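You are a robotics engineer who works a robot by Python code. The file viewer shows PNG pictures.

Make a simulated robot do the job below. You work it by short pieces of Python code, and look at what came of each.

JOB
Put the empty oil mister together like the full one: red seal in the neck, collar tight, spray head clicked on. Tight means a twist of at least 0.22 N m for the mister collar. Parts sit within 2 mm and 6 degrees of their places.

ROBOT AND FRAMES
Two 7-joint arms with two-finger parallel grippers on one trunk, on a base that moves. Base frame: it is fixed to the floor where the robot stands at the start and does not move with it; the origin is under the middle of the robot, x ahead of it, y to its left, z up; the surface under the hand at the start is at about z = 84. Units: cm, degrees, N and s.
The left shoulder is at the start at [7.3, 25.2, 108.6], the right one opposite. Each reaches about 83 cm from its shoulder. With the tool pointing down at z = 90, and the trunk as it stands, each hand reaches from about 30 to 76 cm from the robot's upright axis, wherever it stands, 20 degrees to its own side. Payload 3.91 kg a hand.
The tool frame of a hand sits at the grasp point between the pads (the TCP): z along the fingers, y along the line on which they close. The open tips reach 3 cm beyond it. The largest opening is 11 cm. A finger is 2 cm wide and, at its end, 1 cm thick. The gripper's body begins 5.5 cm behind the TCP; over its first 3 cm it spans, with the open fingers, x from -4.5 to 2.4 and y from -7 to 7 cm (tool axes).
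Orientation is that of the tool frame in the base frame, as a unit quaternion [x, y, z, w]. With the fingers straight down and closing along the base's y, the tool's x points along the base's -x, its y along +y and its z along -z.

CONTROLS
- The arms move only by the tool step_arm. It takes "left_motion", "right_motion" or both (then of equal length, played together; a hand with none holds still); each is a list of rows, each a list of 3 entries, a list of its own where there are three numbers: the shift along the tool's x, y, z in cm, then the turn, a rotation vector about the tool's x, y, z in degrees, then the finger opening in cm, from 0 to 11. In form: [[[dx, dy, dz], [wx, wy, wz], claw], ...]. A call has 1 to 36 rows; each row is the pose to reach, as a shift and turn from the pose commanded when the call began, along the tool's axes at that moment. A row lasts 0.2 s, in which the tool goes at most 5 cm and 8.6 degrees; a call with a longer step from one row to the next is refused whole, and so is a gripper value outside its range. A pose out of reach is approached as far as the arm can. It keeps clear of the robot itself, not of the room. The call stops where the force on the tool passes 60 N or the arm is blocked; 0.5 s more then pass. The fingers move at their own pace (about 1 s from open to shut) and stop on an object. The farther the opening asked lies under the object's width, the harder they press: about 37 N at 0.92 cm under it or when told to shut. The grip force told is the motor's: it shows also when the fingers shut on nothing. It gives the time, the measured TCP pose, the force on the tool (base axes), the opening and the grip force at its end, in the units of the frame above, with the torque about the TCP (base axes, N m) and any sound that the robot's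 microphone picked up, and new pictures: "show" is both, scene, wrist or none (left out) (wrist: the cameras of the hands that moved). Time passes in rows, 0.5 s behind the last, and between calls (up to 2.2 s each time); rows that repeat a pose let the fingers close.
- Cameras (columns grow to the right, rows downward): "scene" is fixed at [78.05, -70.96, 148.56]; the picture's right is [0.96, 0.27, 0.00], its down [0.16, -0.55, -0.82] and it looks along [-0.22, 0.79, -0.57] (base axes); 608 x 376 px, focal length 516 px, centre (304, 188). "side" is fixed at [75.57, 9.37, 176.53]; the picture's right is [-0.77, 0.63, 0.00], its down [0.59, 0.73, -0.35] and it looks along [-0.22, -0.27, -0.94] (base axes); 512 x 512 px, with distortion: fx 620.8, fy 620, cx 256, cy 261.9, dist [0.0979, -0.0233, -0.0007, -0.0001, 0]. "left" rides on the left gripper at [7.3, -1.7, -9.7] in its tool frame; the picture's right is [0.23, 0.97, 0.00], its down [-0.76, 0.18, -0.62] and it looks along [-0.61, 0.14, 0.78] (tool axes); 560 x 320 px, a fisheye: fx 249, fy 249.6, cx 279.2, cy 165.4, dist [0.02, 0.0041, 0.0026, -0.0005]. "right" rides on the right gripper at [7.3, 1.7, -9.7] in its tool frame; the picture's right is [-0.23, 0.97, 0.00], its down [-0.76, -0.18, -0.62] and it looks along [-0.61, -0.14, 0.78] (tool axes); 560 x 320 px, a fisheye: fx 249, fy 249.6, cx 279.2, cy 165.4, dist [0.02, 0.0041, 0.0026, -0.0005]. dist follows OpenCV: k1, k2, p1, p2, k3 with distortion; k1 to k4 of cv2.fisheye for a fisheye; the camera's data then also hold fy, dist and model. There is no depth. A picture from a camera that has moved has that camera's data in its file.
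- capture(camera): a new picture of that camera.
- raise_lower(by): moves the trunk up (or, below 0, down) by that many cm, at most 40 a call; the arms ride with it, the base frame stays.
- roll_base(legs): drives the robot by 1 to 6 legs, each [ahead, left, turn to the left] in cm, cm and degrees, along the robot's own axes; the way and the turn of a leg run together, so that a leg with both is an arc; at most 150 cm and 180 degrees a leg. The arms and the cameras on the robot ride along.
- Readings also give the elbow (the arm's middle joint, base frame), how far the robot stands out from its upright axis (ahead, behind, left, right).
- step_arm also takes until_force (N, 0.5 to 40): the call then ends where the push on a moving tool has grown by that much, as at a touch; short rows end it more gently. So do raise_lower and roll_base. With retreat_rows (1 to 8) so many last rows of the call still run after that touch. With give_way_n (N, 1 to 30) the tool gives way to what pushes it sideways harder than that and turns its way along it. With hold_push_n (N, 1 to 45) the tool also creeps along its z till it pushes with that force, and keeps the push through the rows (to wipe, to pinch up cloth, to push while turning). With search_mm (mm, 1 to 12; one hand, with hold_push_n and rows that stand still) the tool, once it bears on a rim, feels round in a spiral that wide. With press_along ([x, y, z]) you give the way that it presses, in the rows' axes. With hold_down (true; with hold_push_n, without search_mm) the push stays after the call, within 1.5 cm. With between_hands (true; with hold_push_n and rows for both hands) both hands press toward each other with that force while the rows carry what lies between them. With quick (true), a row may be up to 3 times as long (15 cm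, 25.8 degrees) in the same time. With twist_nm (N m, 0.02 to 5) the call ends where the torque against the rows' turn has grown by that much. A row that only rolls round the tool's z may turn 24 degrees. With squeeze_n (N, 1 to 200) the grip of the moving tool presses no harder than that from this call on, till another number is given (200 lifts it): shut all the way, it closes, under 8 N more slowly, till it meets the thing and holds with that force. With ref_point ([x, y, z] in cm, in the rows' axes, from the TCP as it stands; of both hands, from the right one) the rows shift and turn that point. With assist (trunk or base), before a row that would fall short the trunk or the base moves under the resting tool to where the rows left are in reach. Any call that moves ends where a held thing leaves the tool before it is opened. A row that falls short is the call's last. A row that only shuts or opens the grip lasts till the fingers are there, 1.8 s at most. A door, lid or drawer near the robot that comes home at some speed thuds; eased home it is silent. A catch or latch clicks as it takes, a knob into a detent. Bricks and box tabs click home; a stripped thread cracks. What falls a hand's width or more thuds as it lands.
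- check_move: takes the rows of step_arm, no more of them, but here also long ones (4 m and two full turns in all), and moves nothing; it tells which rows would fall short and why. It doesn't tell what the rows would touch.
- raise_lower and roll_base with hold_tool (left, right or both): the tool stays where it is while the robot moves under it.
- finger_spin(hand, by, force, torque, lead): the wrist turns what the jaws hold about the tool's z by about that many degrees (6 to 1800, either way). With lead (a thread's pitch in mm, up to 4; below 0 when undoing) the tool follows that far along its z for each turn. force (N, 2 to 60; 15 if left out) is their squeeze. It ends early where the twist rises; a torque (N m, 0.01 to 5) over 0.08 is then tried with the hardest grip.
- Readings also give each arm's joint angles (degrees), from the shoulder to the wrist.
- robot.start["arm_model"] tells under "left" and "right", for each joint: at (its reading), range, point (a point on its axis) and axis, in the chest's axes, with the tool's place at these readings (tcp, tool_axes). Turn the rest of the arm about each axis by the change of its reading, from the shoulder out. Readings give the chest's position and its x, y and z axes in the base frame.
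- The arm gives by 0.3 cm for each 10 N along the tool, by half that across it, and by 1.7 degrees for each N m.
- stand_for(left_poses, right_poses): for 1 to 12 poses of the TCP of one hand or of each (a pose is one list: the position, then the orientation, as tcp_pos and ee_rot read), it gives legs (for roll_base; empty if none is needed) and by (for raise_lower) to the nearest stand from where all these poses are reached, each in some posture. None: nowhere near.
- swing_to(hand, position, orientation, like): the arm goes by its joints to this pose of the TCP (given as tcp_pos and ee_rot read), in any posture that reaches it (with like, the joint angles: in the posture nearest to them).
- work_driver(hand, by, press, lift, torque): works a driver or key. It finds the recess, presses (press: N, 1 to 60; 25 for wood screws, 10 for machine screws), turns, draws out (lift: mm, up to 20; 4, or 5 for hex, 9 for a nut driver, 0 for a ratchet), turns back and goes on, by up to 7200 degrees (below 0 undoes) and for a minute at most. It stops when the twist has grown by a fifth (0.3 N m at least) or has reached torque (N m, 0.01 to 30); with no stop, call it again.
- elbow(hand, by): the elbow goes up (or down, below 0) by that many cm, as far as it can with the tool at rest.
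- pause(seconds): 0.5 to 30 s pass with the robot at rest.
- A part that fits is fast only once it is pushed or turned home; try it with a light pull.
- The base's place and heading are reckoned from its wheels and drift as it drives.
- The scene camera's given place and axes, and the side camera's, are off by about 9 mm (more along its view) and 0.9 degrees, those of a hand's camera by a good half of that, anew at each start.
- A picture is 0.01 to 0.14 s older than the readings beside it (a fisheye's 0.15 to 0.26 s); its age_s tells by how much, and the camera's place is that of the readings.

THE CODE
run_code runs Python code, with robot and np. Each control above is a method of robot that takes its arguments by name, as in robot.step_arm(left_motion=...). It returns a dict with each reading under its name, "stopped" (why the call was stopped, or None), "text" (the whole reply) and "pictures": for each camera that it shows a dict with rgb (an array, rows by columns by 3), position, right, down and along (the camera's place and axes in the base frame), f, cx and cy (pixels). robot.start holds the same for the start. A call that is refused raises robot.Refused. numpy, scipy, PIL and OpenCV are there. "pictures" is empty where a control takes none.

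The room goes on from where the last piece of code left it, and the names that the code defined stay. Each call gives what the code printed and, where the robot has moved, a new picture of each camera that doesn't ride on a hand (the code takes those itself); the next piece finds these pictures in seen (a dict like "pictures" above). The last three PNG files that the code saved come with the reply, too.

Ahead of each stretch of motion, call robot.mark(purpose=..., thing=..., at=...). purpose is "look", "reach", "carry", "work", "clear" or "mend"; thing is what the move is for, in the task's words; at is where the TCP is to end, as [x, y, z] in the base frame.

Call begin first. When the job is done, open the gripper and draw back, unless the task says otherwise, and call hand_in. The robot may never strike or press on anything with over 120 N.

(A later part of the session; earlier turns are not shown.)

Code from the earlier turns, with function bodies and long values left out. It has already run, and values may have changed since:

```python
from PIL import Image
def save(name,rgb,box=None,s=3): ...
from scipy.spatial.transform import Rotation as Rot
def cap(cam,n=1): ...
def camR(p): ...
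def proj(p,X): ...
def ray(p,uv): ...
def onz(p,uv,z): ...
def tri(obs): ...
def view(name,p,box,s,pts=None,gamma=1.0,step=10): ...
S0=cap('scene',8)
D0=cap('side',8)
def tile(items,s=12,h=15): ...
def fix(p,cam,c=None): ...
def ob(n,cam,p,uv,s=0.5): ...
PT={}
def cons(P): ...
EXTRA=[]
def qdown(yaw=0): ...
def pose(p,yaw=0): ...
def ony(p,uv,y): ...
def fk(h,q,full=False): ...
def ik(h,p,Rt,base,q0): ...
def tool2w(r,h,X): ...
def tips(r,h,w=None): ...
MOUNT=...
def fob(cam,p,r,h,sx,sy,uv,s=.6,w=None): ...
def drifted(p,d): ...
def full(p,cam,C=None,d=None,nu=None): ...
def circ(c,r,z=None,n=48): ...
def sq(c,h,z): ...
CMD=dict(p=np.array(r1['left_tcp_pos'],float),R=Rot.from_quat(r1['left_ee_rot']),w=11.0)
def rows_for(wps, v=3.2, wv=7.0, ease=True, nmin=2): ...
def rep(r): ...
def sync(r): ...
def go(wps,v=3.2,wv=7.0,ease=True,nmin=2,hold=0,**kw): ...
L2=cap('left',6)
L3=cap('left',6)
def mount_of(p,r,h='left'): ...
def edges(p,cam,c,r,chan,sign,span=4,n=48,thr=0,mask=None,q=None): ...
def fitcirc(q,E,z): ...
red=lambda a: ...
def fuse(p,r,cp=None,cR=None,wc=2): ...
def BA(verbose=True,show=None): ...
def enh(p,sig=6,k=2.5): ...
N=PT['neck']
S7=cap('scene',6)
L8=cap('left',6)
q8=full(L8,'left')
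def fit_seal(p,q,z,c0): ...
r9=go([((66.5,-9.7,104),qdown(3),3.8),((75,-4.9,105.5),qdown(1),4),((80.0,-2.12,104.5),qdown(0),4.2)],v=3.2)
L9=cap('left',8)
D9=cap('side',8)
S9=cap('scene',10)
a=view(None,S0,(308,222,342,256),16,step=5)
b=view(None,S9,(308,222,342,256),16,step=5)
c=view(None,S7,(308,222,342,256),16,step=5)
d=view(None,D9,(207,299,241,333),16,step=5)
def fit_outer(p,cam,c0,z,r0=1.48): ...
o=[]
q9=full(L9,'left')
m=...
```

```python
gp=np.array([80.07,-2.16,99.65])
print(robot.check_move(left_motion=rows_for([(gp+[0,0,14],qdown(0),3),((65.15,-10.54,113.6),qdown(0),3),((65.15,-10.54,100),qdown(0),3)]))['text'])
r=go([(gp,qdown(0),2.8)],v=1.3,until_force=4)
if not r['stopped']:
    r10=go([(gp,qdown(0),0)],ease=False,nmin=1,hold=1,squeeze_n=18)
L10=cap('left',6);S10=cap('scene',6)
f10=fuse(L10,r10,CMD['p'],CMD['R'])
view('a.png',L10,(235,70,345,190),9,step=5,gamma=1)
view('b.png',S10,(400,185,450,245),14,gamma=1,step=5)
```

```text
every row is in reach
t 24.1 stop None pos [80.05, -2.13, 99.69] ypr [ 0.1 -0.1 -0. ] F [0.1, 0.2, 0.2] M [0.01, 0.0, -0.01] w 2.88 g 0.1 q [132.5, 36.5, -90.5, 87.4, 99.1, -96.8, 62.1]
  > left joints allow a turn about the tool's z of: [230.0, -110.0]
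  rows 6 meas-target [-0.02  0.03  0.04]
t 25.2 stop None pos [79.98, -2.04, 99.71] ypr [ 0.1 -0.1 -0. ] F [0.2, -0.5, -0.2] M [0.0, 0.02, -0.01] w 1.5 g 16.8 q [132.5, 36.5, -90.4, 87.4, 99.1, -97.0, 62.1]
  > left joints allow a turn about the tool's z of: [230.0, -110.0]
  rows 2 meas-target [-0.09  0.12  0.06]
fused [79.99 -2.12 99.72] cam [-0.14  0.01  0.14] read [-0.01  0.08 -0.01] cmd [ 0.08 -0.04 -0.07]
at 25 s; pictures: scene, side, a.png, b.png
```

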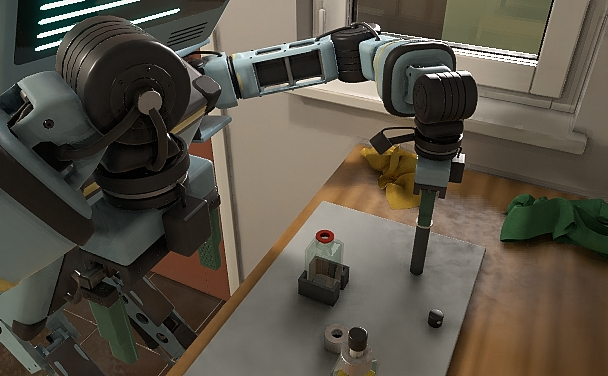

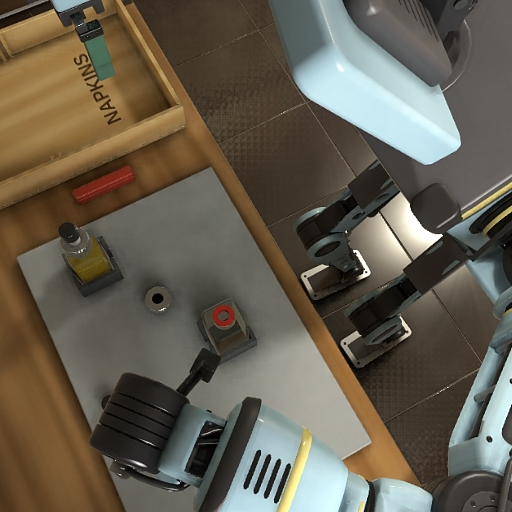

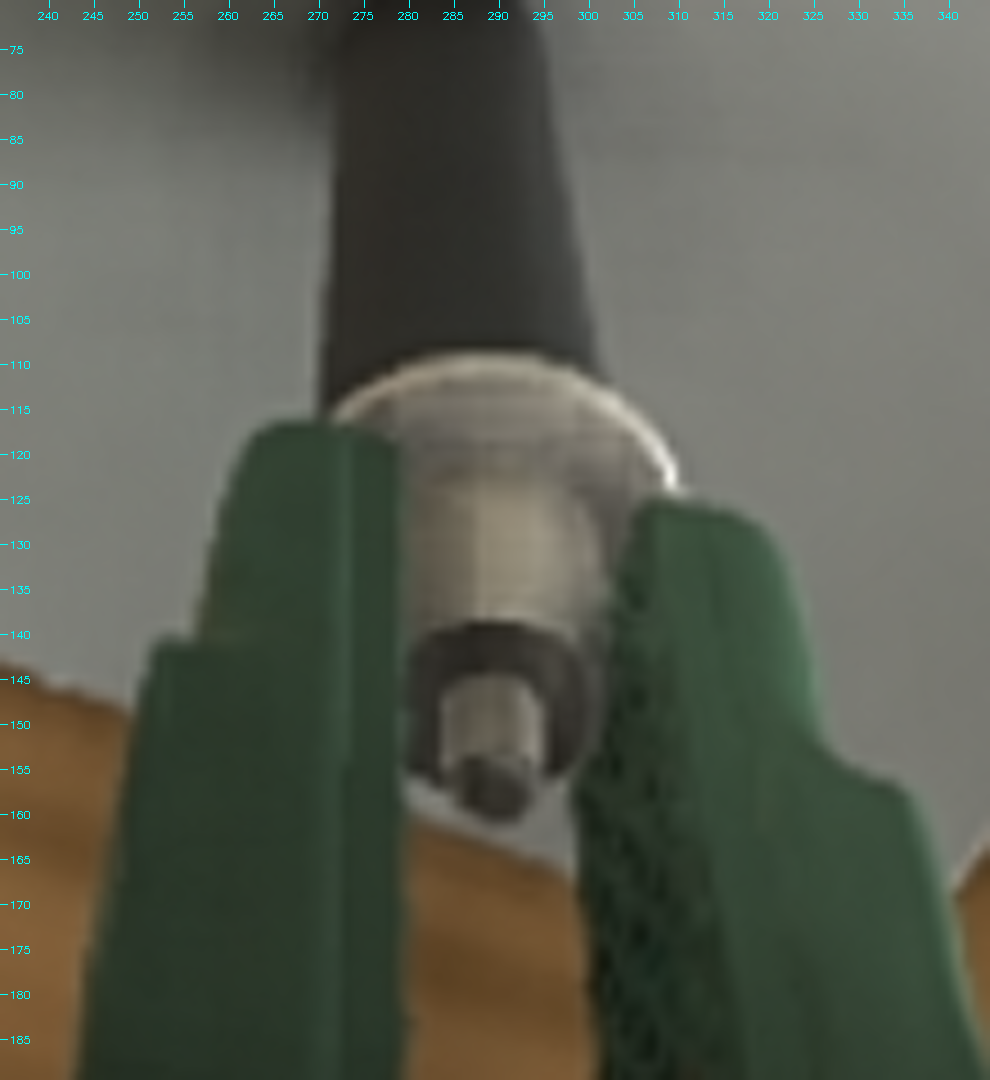

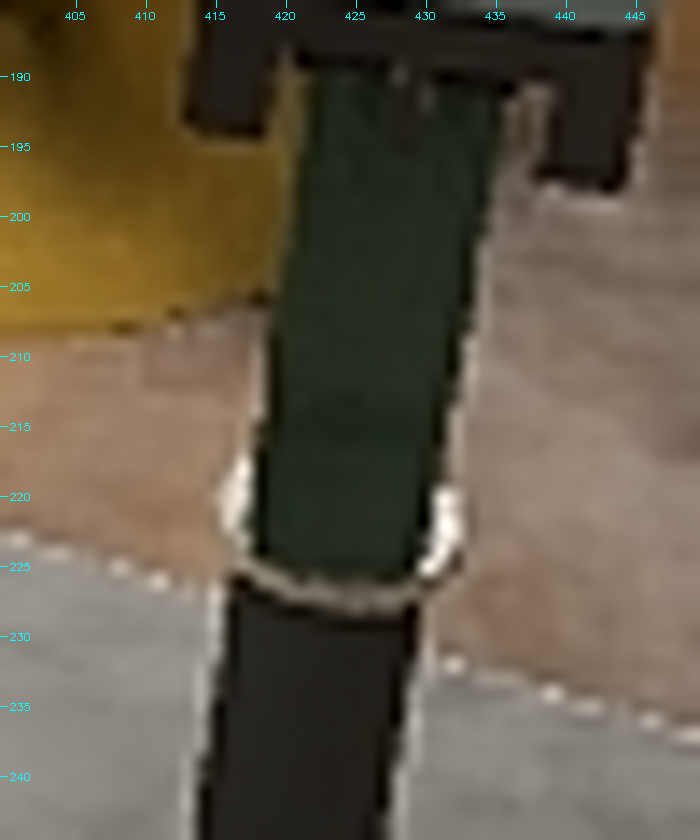

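```python
robot.mark(purpose="carry",thing="pump",at=[65.14,-10.54,100.5])
r11=go([(gp+[0,0,6],qdown(0),0),(gp+[0,0,11.5],qdown(0),0),(gp+[-.02,-.01,12.2],qdown(0),0),(gp+[-2.2,-1.2,13.6],qdown(0),0),((70,-7.8,113.5),qdown(0),0),((65.14,-10.54,113.2),qdown(0),0)],v=2.4)
L11=cap('left',8);S11=cap('scene',8)
f11=fuse(L11,r11,CMD['p'],CMD['R'])
view('a.png',L11,(235,20,345,170),8,step=5,gamma=1)
view('b.png',S11,(295,130,365,260),9,gamma=1,step=5)
```

```text
t 28.7 stop None pos [65.07, -10.57, 113.18] ypr [ 0.1 -0.1 -0. ] F [0.3, 0.2, -0.4] M [0.03, 0.0, 0.01] w 1.5 g 16.9 q [151.2, 27.4, -86.4, 99.8, 120.1, -101.9, 87.2]
  > left joints allow a turn about the tool's z of: [260.0, -90.0]
  rows 15 meas-target [-0.07 -0.03 -0.02]
fused [ 65.06 -10.57 113.2 ] cam [-0.17 -0.06  0.03] read [ 0.01  0.   -0.02] cmd [ 0.08  0.03 -0.  ]
at 29 s; pictures: scene, side, a.png, b.png
```

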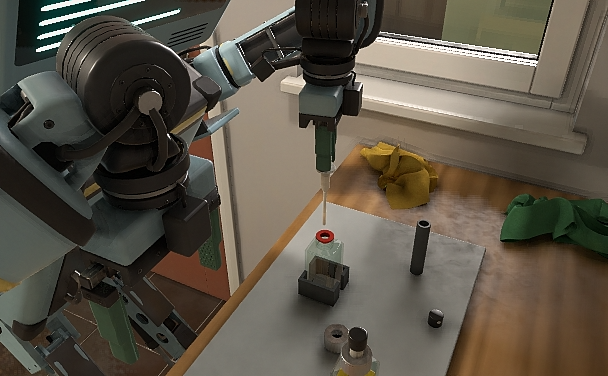

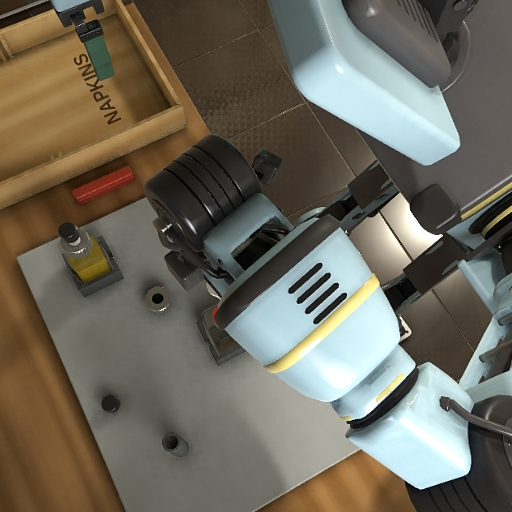

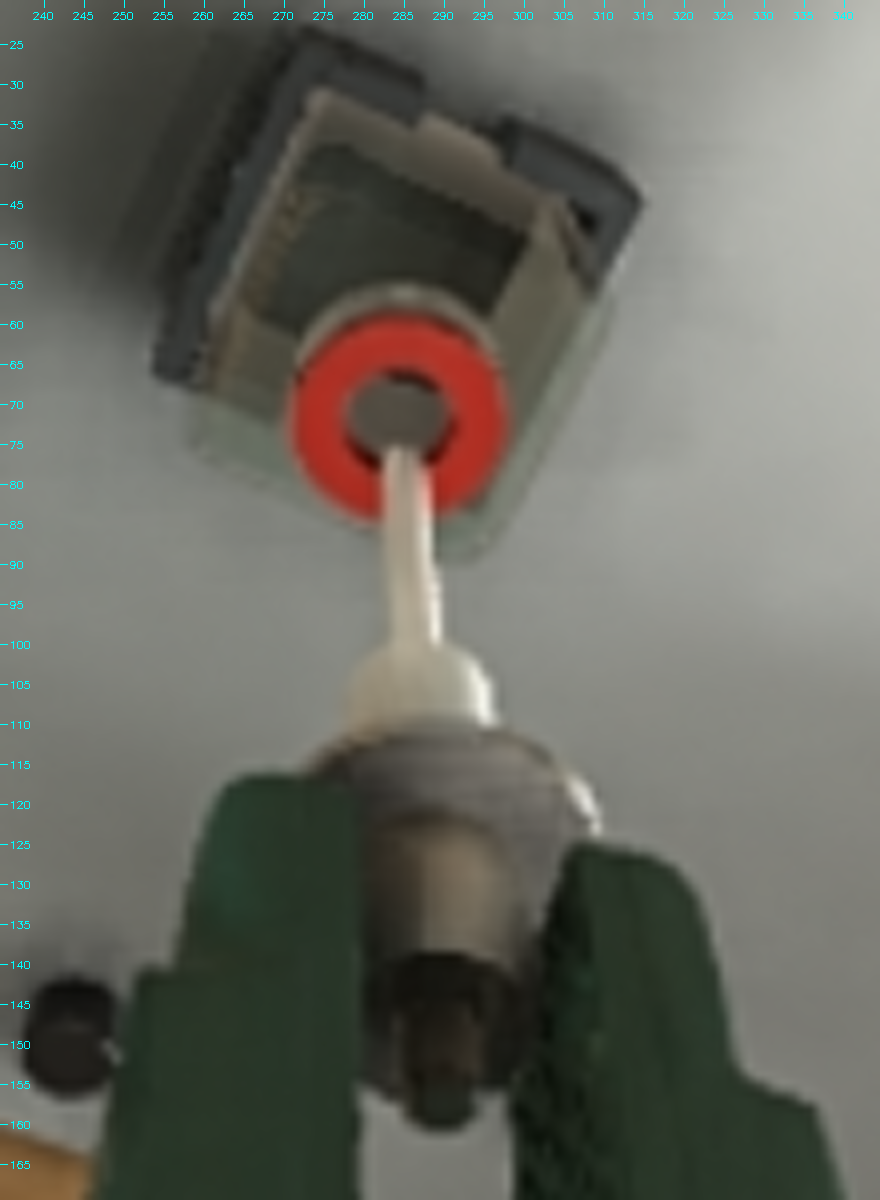

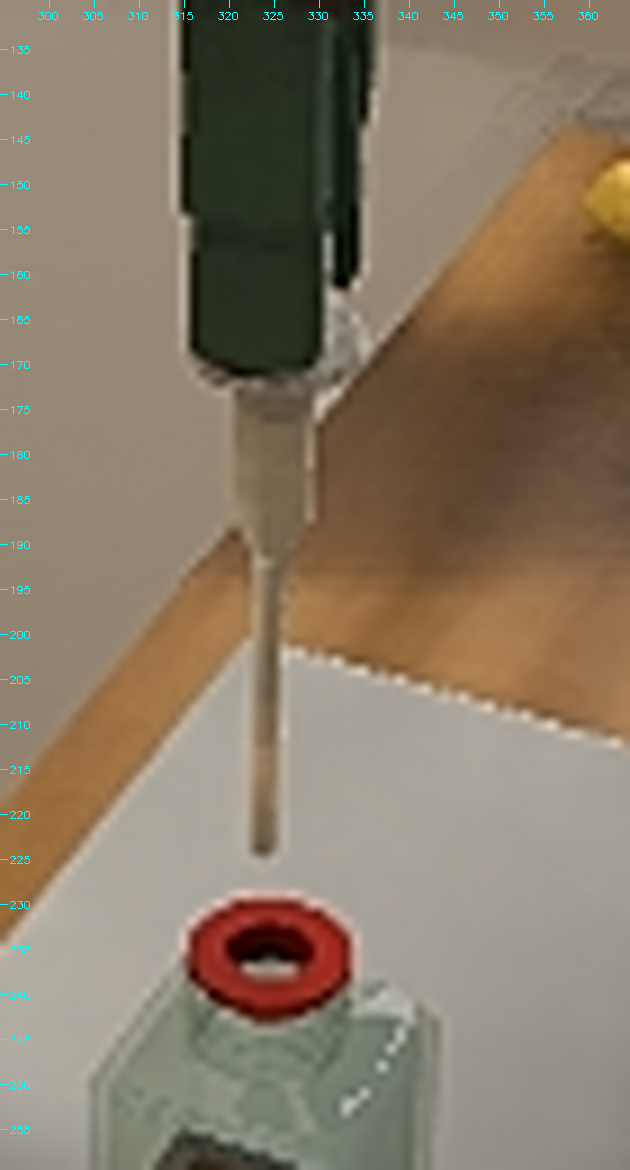

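```python
q11=full(L11,'left');qs=full(S11,'scene');SN=PT['sealN']
print('seal in L11',fit_outer(L11,'left',SN,96.77),'scene',fit_outer(S11,'scene',SN,96.77))
ax=np.array([[SN[0],SN[1],z] for z in np.arange(97,113,1.)])
print(np.c_[ax[:,2],proj(qs,ax),proj(q11,ax)].round(1))
a=view(None,L11,(265,60,310,125),14,proj(q11,ax),step=5);b=view(None,S11,(305,162,350,227),14,proj(qs,ax),step=5)
Image.fromarray(np.hstack([a,b])).save('a.png')
```

```text
seal in L11 (array([ 65.211, -10.567,   1.474]), np.float64(0.012), array([284.39,  72.21])) scene (array([ 65.145, -10.532,   1.474]), np.float64(0.073), array([324.51, 235.47]))
[[ 97.  324.5 234.4 284.8  72.3]
 [ 98.  324.6 229.5 285.   75.1]
 [ 99.  324.7 224.6 285.2  78.1]
 [100.  324.8 219.5 285.4  81.3]
 [101.  324.9 214.4 285.6  84.7]
 [102.  325.  209.3 285.9  88.5]
 [103.  325.1 204.  286.1  92.6]
 [104.  325.2 198.7 286.4  97. ]
 [105.  325.4 193.3 286.7 101.8]
 [106.  325.5 187.8 287.  107.1]
 [107.  325.6 182.3 287.4 112.9]
 [108.  325.7 176.6 287.7 119.3]
 [109.  325.8 170.9 288.2 126.3]
 [110.  326.  165.1 288.6 134.2]
 [111.  326.1 159.2 289.1 142.9]
 [112.  326.2 153.2 289.7 152.7]]
at 29 s; pictures: a.png
```

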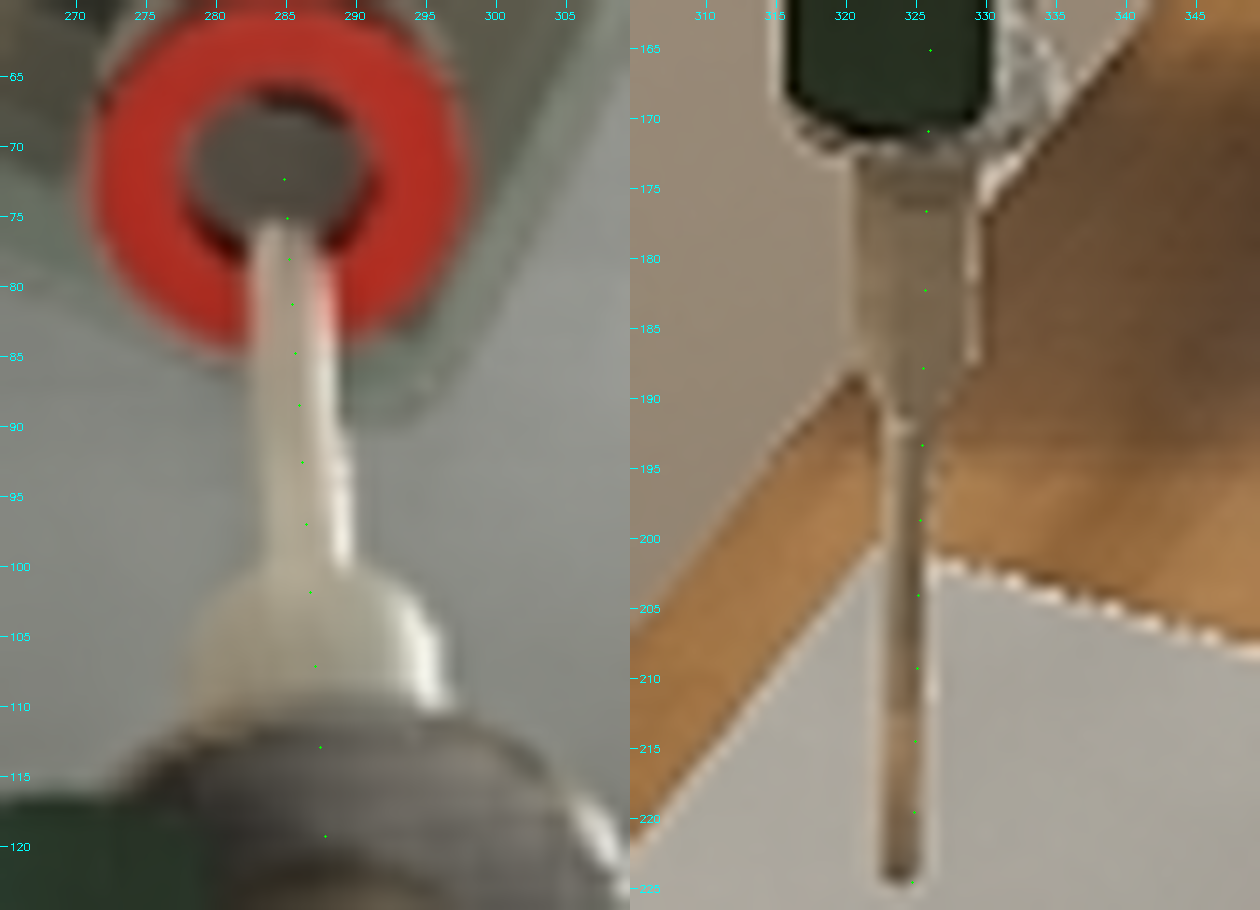

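```python
pp_=np.array([65.25,-10.55])
r=go([((*pp_,110.5),qdown(0),0),((*pp_,105.6),qdown(0),0)],v=1.6)
Sa=cap('scene',4);La=cap('left',4)
r12=go([((*pp_,100.1),qdown(0),0)],v=.4,ease=False,until_force=4)
L12=cap('left',6);S12=cap('scene',6)
a=view(None,Sa,(300,200,350,275),12,proj(qs,ax),step=5);b=view(None,S12,(300,200,350,275),12,step=5)
Image.fromarray(np.hstack([a,b])).save('a.png')
a=view(None,La,(255,75,325,165),9,step=5);b=view(None,L12,(255,75,325,165),9,step=5)
Image.fromarray(np.hstack([a,b])).save('b.png')
```

```text
t 30.5 stop None pos [65.15, -10.55, 105.58] ypr [ 0.1 -0.1 -0. ] F [0.5, -0.7, 0.3] M [-0.02, -0.01, 0.05] w 1.5 g 16.5 q [144.7, 29.6, -90.3, 108.0, 113.4, -94.5, 90.0]
  > left joints allow a turn about the tool's z of: [260.0, -90.0]
  rows 7 meas-target [-0.1   0.   -0.02]
t 33.9 stop stopped in row 14 (left hand): the force on the tool changed by as much as was asked; the commanded pose now lies on the row's line, as far along as the tool got pos [65.21, -10.5, 100.59] ypr [ 0.2 -0.1 -0. ] F [0.7, 0.4, 0.8] M [-0.01, -0.04, -0.01] w 1.5 g 16.8 q [139.9, 30.4, -92.8, 111.7, 107.8, -90.4, 91.7]
  > left joints allow a turn about the tool's z of: [260.0, -90.0]
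  > stopped in row 14 (left hand): the force on the tool changed by as much as was asked; the commanded pose now lies on the row's line, as far along as the tool got
  rows 14 meas-target [-0.04  0.05  0.49]
at 34 s; pictures: scene, side, a.png, b.png
```

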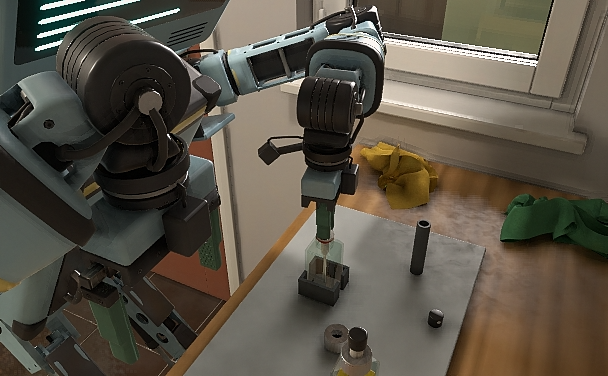

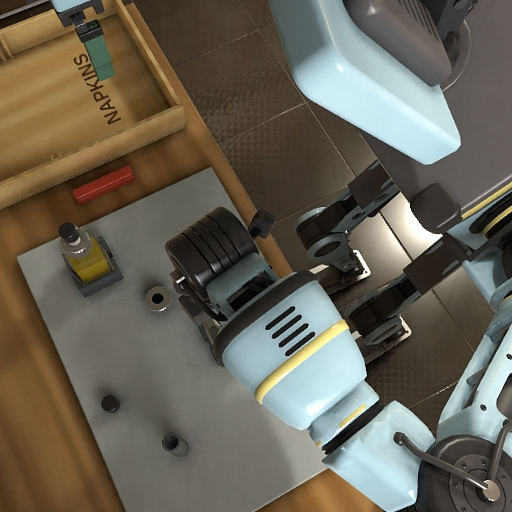

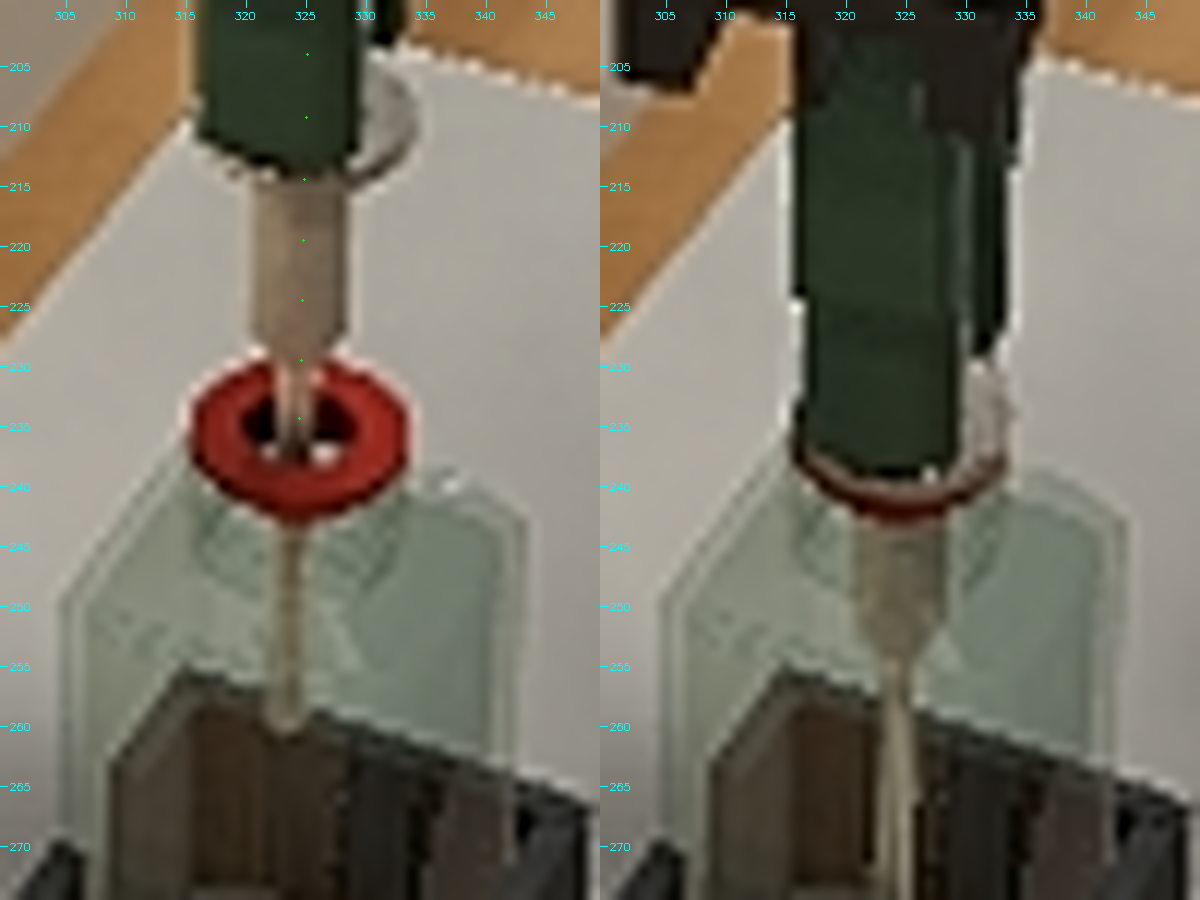

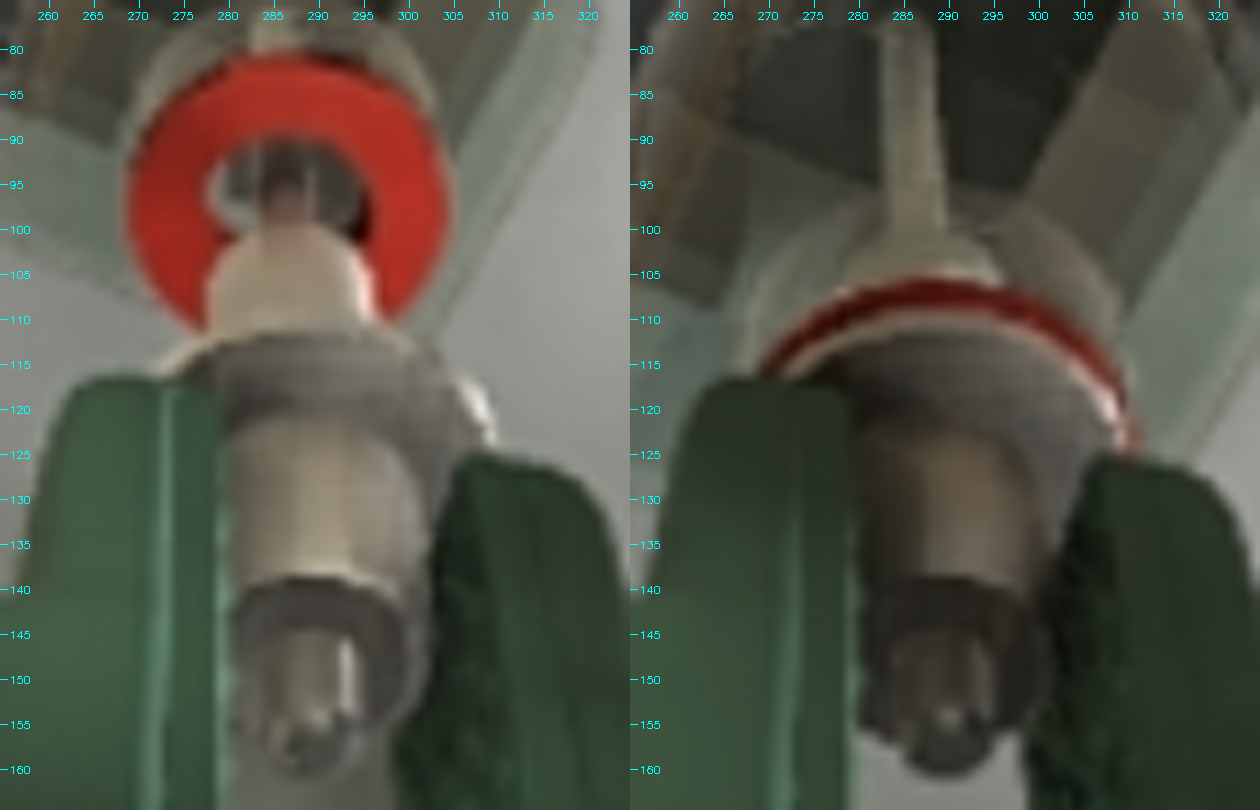

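```python
CMD['p']=np.array([65.24,-10.55,100.58]);CMD['R']=qdown(0)
robot.mark(purpose="clear",thing="pump",at=[65.24,-10.55,104.3])
rows=[[[0,0,0],[0,0,0],3.2],[[0,0,0],[0,0,0],3.2]]
CMD['w']=3.2
YC=55
rows+=rows_for([((65.24,-10.55,103.2),qdown(0),3.6),((65.5,-11.2,104.6),qdown(6),4.2),((68.3,-17.5,103),qdown(35),5.5),((69.82,-21.2,98),qdown(52),6),((69.85,-21.22,94),qdown(YC),6)],v=3.0,wv=7)
robot.mark(purpose="reach",thing="collar",at=[69.85,-21.22,88.75])
r13=robot.step_arm(left_motion=rows);rep(r13)
CMD.update(p=np.array([69.85,-21.22,94]),R=qdown(YC),w=6)
L13=cap('left',8);S13=cap('scene',8)
f13=fuse(L13,r13,CMD['p'],CMD['R']);q13=full(L13,'left')
C=PT['collar']
view('a.png',L13,(245,60,335,150),12,proj(q13,np.vstack([circ(C,1.85,n=24),circ(C,.85,n=16),circ(C,1.85,85.23,n=24)])),step=5,gamma=1)
view('b.png',S13,(290,200,380,376),6,gamma=1)
view('c.png',L13,(0,0,560,320),2,step=50)
```

```text
t 38.0 stop None pos [69.94, -21.21, 93.95] ypr [54.8 -0.1  0.2] F [0.1, -0.4, -0.4] M [-0.01, 0.01, 0.01] w 6.0 g 0.1 q [136.0, 11.0, -102.2, 88.8, 105.4, -81.6, 140.5]
  > left joints allow a turn about the tool's z of: [310.0, -30.0]
fused [ 69.88 -21.23  93.97] cam [-0.01 -0.03 -0.04] read [ 0.06  0.02 -0.02] cmd [-0.03  0.01  0.03]
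at 38 s; pictures: scene, side, a.png, b.png, c.png
```

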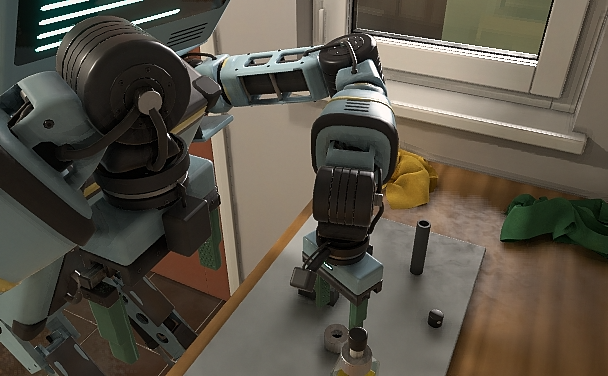

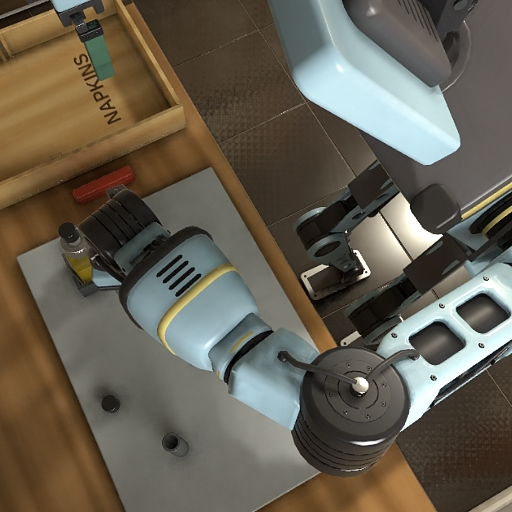

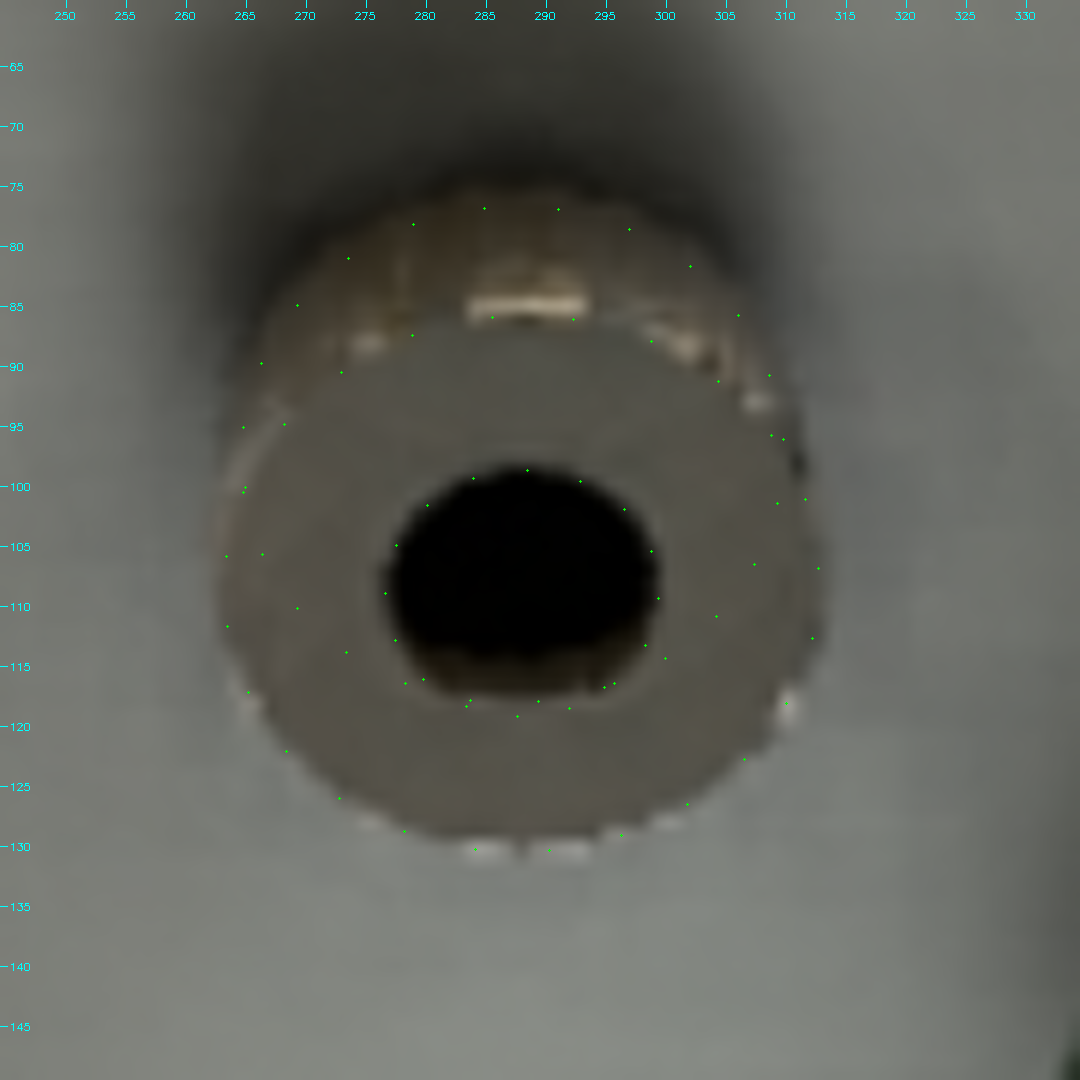

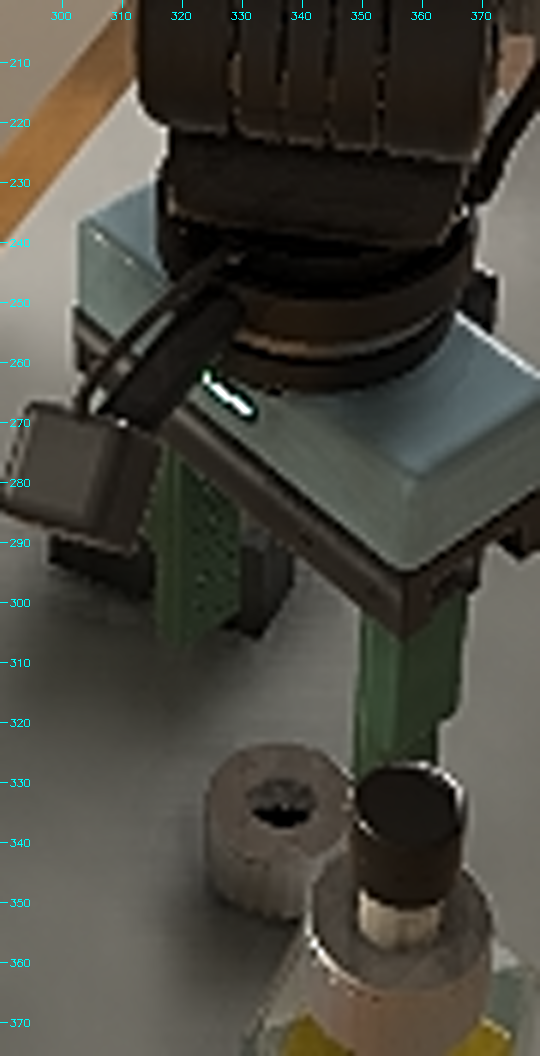

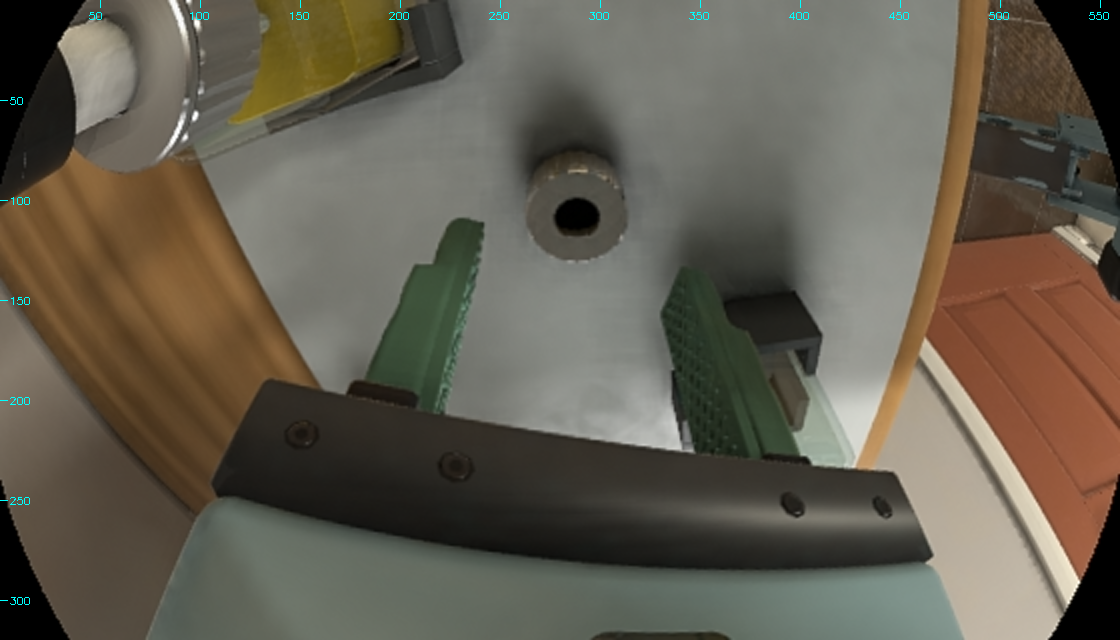

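```python
gc=np.array([69.76,-21.24,88.75])
r=go([(gc,qdown(YC),4.9)],v=1.5,until_force=4)
if not r['stopped']:
    r14=go([(gc,qdown(YC),0)],ease=False,nmin=1,hold=1,squeeze_n=30)
L14=cap('left',8)
f14=fuse(L14,r14,CMD['p'],CMD['R']);qT=fix(MOUNT['left'],'left')
view('a.png',L14,(240,90,340,190),11,proj(qT,np.vstack([circ([0,0,1.43],1.9,n=24),circ([0,0,1.43],.85,n=16),circ([0,0,3.52],1.9,n=24)])),step=5,gamma=.8)
```

```text
t 40.8 stop None pos [69.69, -21.31, 88.66] ypr [54.7 -0.   0.3] F [0.5, 0.1, 0.1] M [0.0, 0.02, -0.01] w 4.96 g 0.0 q [132.0, 10.2, -105.6, 89.3, 101.7, -77.0, 141.6]
  > left joints allow a turn about the tool's z of: [310.0, -30.0]
  rows 6 meas-target [-0.07 -0.07 -0.09]
t 41.8 stop None pos [69.69, -21.3, 88.65] ypr [54.7 -0.   0.3] F [0.5, 0.1, -0.6] M [-0.02, -0.01, -0.04] w 3.8 g 28.4 q [132.0, 10.3, -105.6, 89.3, 101.7, -77.0, 141.6]
  > left joints allow a turn about the tool's z of: [310.0, -30.0]
  rows 2 meas-target [-0.07 -0.06 -0.1 ]
fused [ 69.71 -21.3   88.74] cam [-0.07 -0.11  0.06] read [-0.02 -0.   -0.09] cmd [0.05 0.06 0.01]
at 42 s; pictures: scene, side, a.png
```

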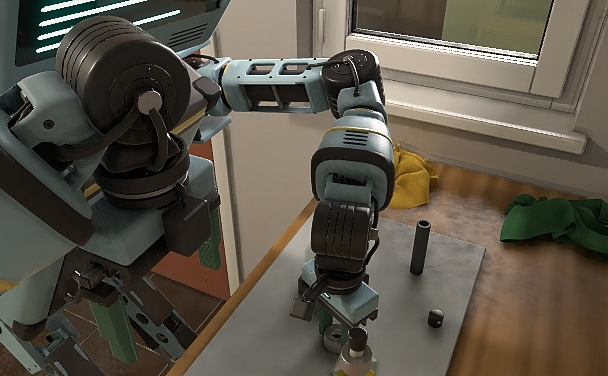

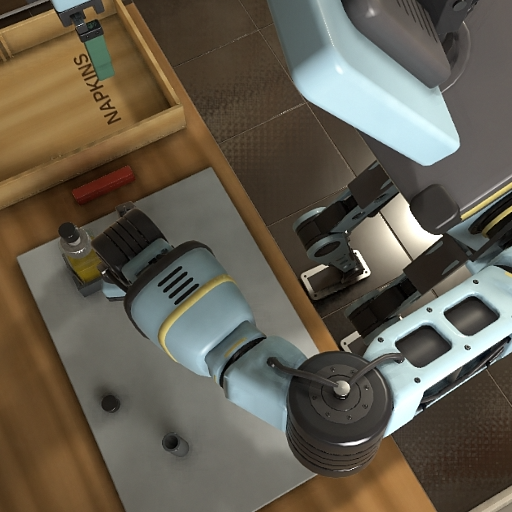

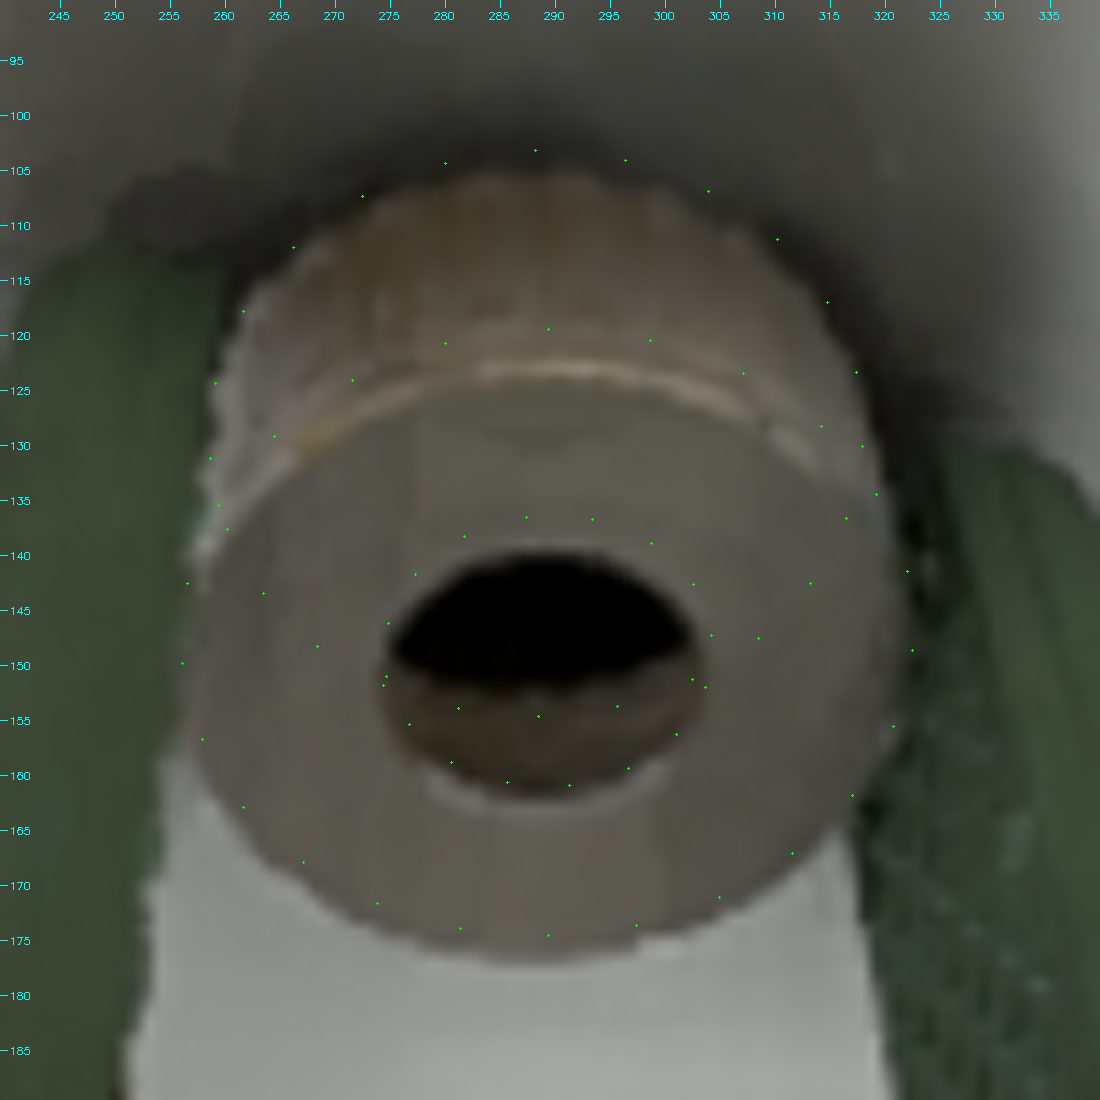

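```python
ob('collar','left',L13,(288.0,108.4),.4);ob('collarB','left',L13,(288.0,108.4),.4)
ob('collarB','left',L14,(289.0,151.3),.6);ob('collarB','scene',S0,(336.6,332.8),.5);ob('collarB','left',L2,(149.9,114.5),.5)
BA(show=['sealN','collar','collarB'])
q14=full(L14,'left');qT=fix(MOUNT['left'],'left')
def toolpose(q):
    Rw=Rot.from_matrix(camR(q).T@camR(qT));return np.array(q['position'])-Rw.apply(qT['position']),Rw
tw,Rw=toolpose(q14);print('collar in tool',Rw.inv().apply(PT['collarB']-tw).round(2))
robot.mark(purpose="carry",thing="collar",at=[65.1,-10.6,99.3])
SN=PT['sealN'];CO=np.array([-.1,0,0])
tc=np.r_[SN[:2],108]-qdown(YC).apply(CO)+[.06,0,0]
r15=go([(gc+[0,0,6],qdown(YC),0),(gc+[-.5,1.2,15],qdown(YC),0),((67.2,-15.3,107.6),qdown(YC),0),(tc,qdown(YC),0)],v=3.0)
L15=cap('left',8);S15=cap('scene',8)
f15=fuse(L15,r15,CMD['p'],CMD['R']);q15=full(L15,'left')
ax=np.array([[SN[0],SN[1],z] for z in (96.77,97.2,99.15,99.95)])
view('a.png',L15,(240,55,340,185),9,proj(q15,np.vstack([ax,circ(SN,1.47,n=24)])),step=5,gamma=1)
view('b.png',S15,(295,160,360,260),11,proj(full(S15,'scene'),np.array([[SN[0],SN[1],z] for z in np.arange(97,108,1.)])),gamma=1,step=5)
```

```text
cost 48.3 drift [ 0.27 -0.24  0.09] fing [0.97 3.01 0.11]
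scene [ 0.75 -0.5  -1.66  0.03  0.1  -0.4 ] [0.22 0.16 0.17 0.11 0.16 0.13]
side [-0.28  0.13  0.09  0.2  -0.34 -0.22] [0.25 0.28 0.18 0.18 0.17 0.16]
left [-0.6  -0.13 -0.75 -0.19 -0.23  0.4 ] [0.04 0.05 0.09 0.12 0.12 0.1 ]
right [-0.14  0.07  0.66  0.12  0.37 -0.42] [0.07 0.07 0.12 0.18 0.18 0.16]
sealN [ 65.14 -10.54  96.77] [0.04 0.04 0.09] sc(0.1,-0.2) si(0.2,0.2) le(-0.1,-0.1)
collar [ 69.79 -21.21  87.32] [0.04 0.05 0.1 ] sc(-0.1,0.1) si(0.1,0.2) ri(0.1,0.0) le(0.6,0.2) le(0.3,0.1) ri(-0.0,0.0) le(-0.4,-0.1) le(-0.0,0.0)
collarB [ 69.8  -21.19  87.29] [0.04 0.06 0.12] le(0.0,0.2) le(-0.1,-0.1) sc(-0.0,0.1) le(-0.1,-0.2)
fingers le(0.2,0.5) le(0.3,-0.3) le(0.3,0.7) le(0.0,2.0) ri(0.3,0.3) ri(-1.1,-1.1) sc(-0.0,-0.3) sc(0.2,-0.4) sc(-0.4,-0.1) sc(0.8,0.1) sc(0.4,0.3) sc(0.0,-0.7) sc(0.9,-0.4) sc(-0.3,0.4) sc(0.2,0.5) si(-0.1,0.8) si(-0.7,-1.0) le(-0.5,-0.1) le(-0.1,-0.0) le(-0.1,-0.6) sc(0.3,-0.1) le(0.3,0.2) le(-0.1,-0.0) le(-0.2,-0.1) sc(-0.6,0.3) le(-0.1,-0.1) le(0.0,-0.3)
collar in tool [-0.15  0.01  1.44]
t 44.5 stop None pos [65.03, -10.62, 108.04] ypr [54.7 -0.   0.3] F [0.1, -0.2, 0.6] M [-0.03, 0.01, -0.02] w 3.8 g 28.7 q [151.0, 28.9, -94.0, 105.5, 118.6, -93.5, 142.0]
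  > left joints allow a turn about the tool's z of: [320.0, -40.0]
  rows 11 meas-target [-0.11  0.01  0.04]
fused [ 65.06 -10.62 108.01] cam [-0.13 -0.   -0.01] read [-0.03  0.    0.03] cmd [ 0.08 -0.   -0.01]
at 44 s; pictures: scene, side, a.png, b.png
```

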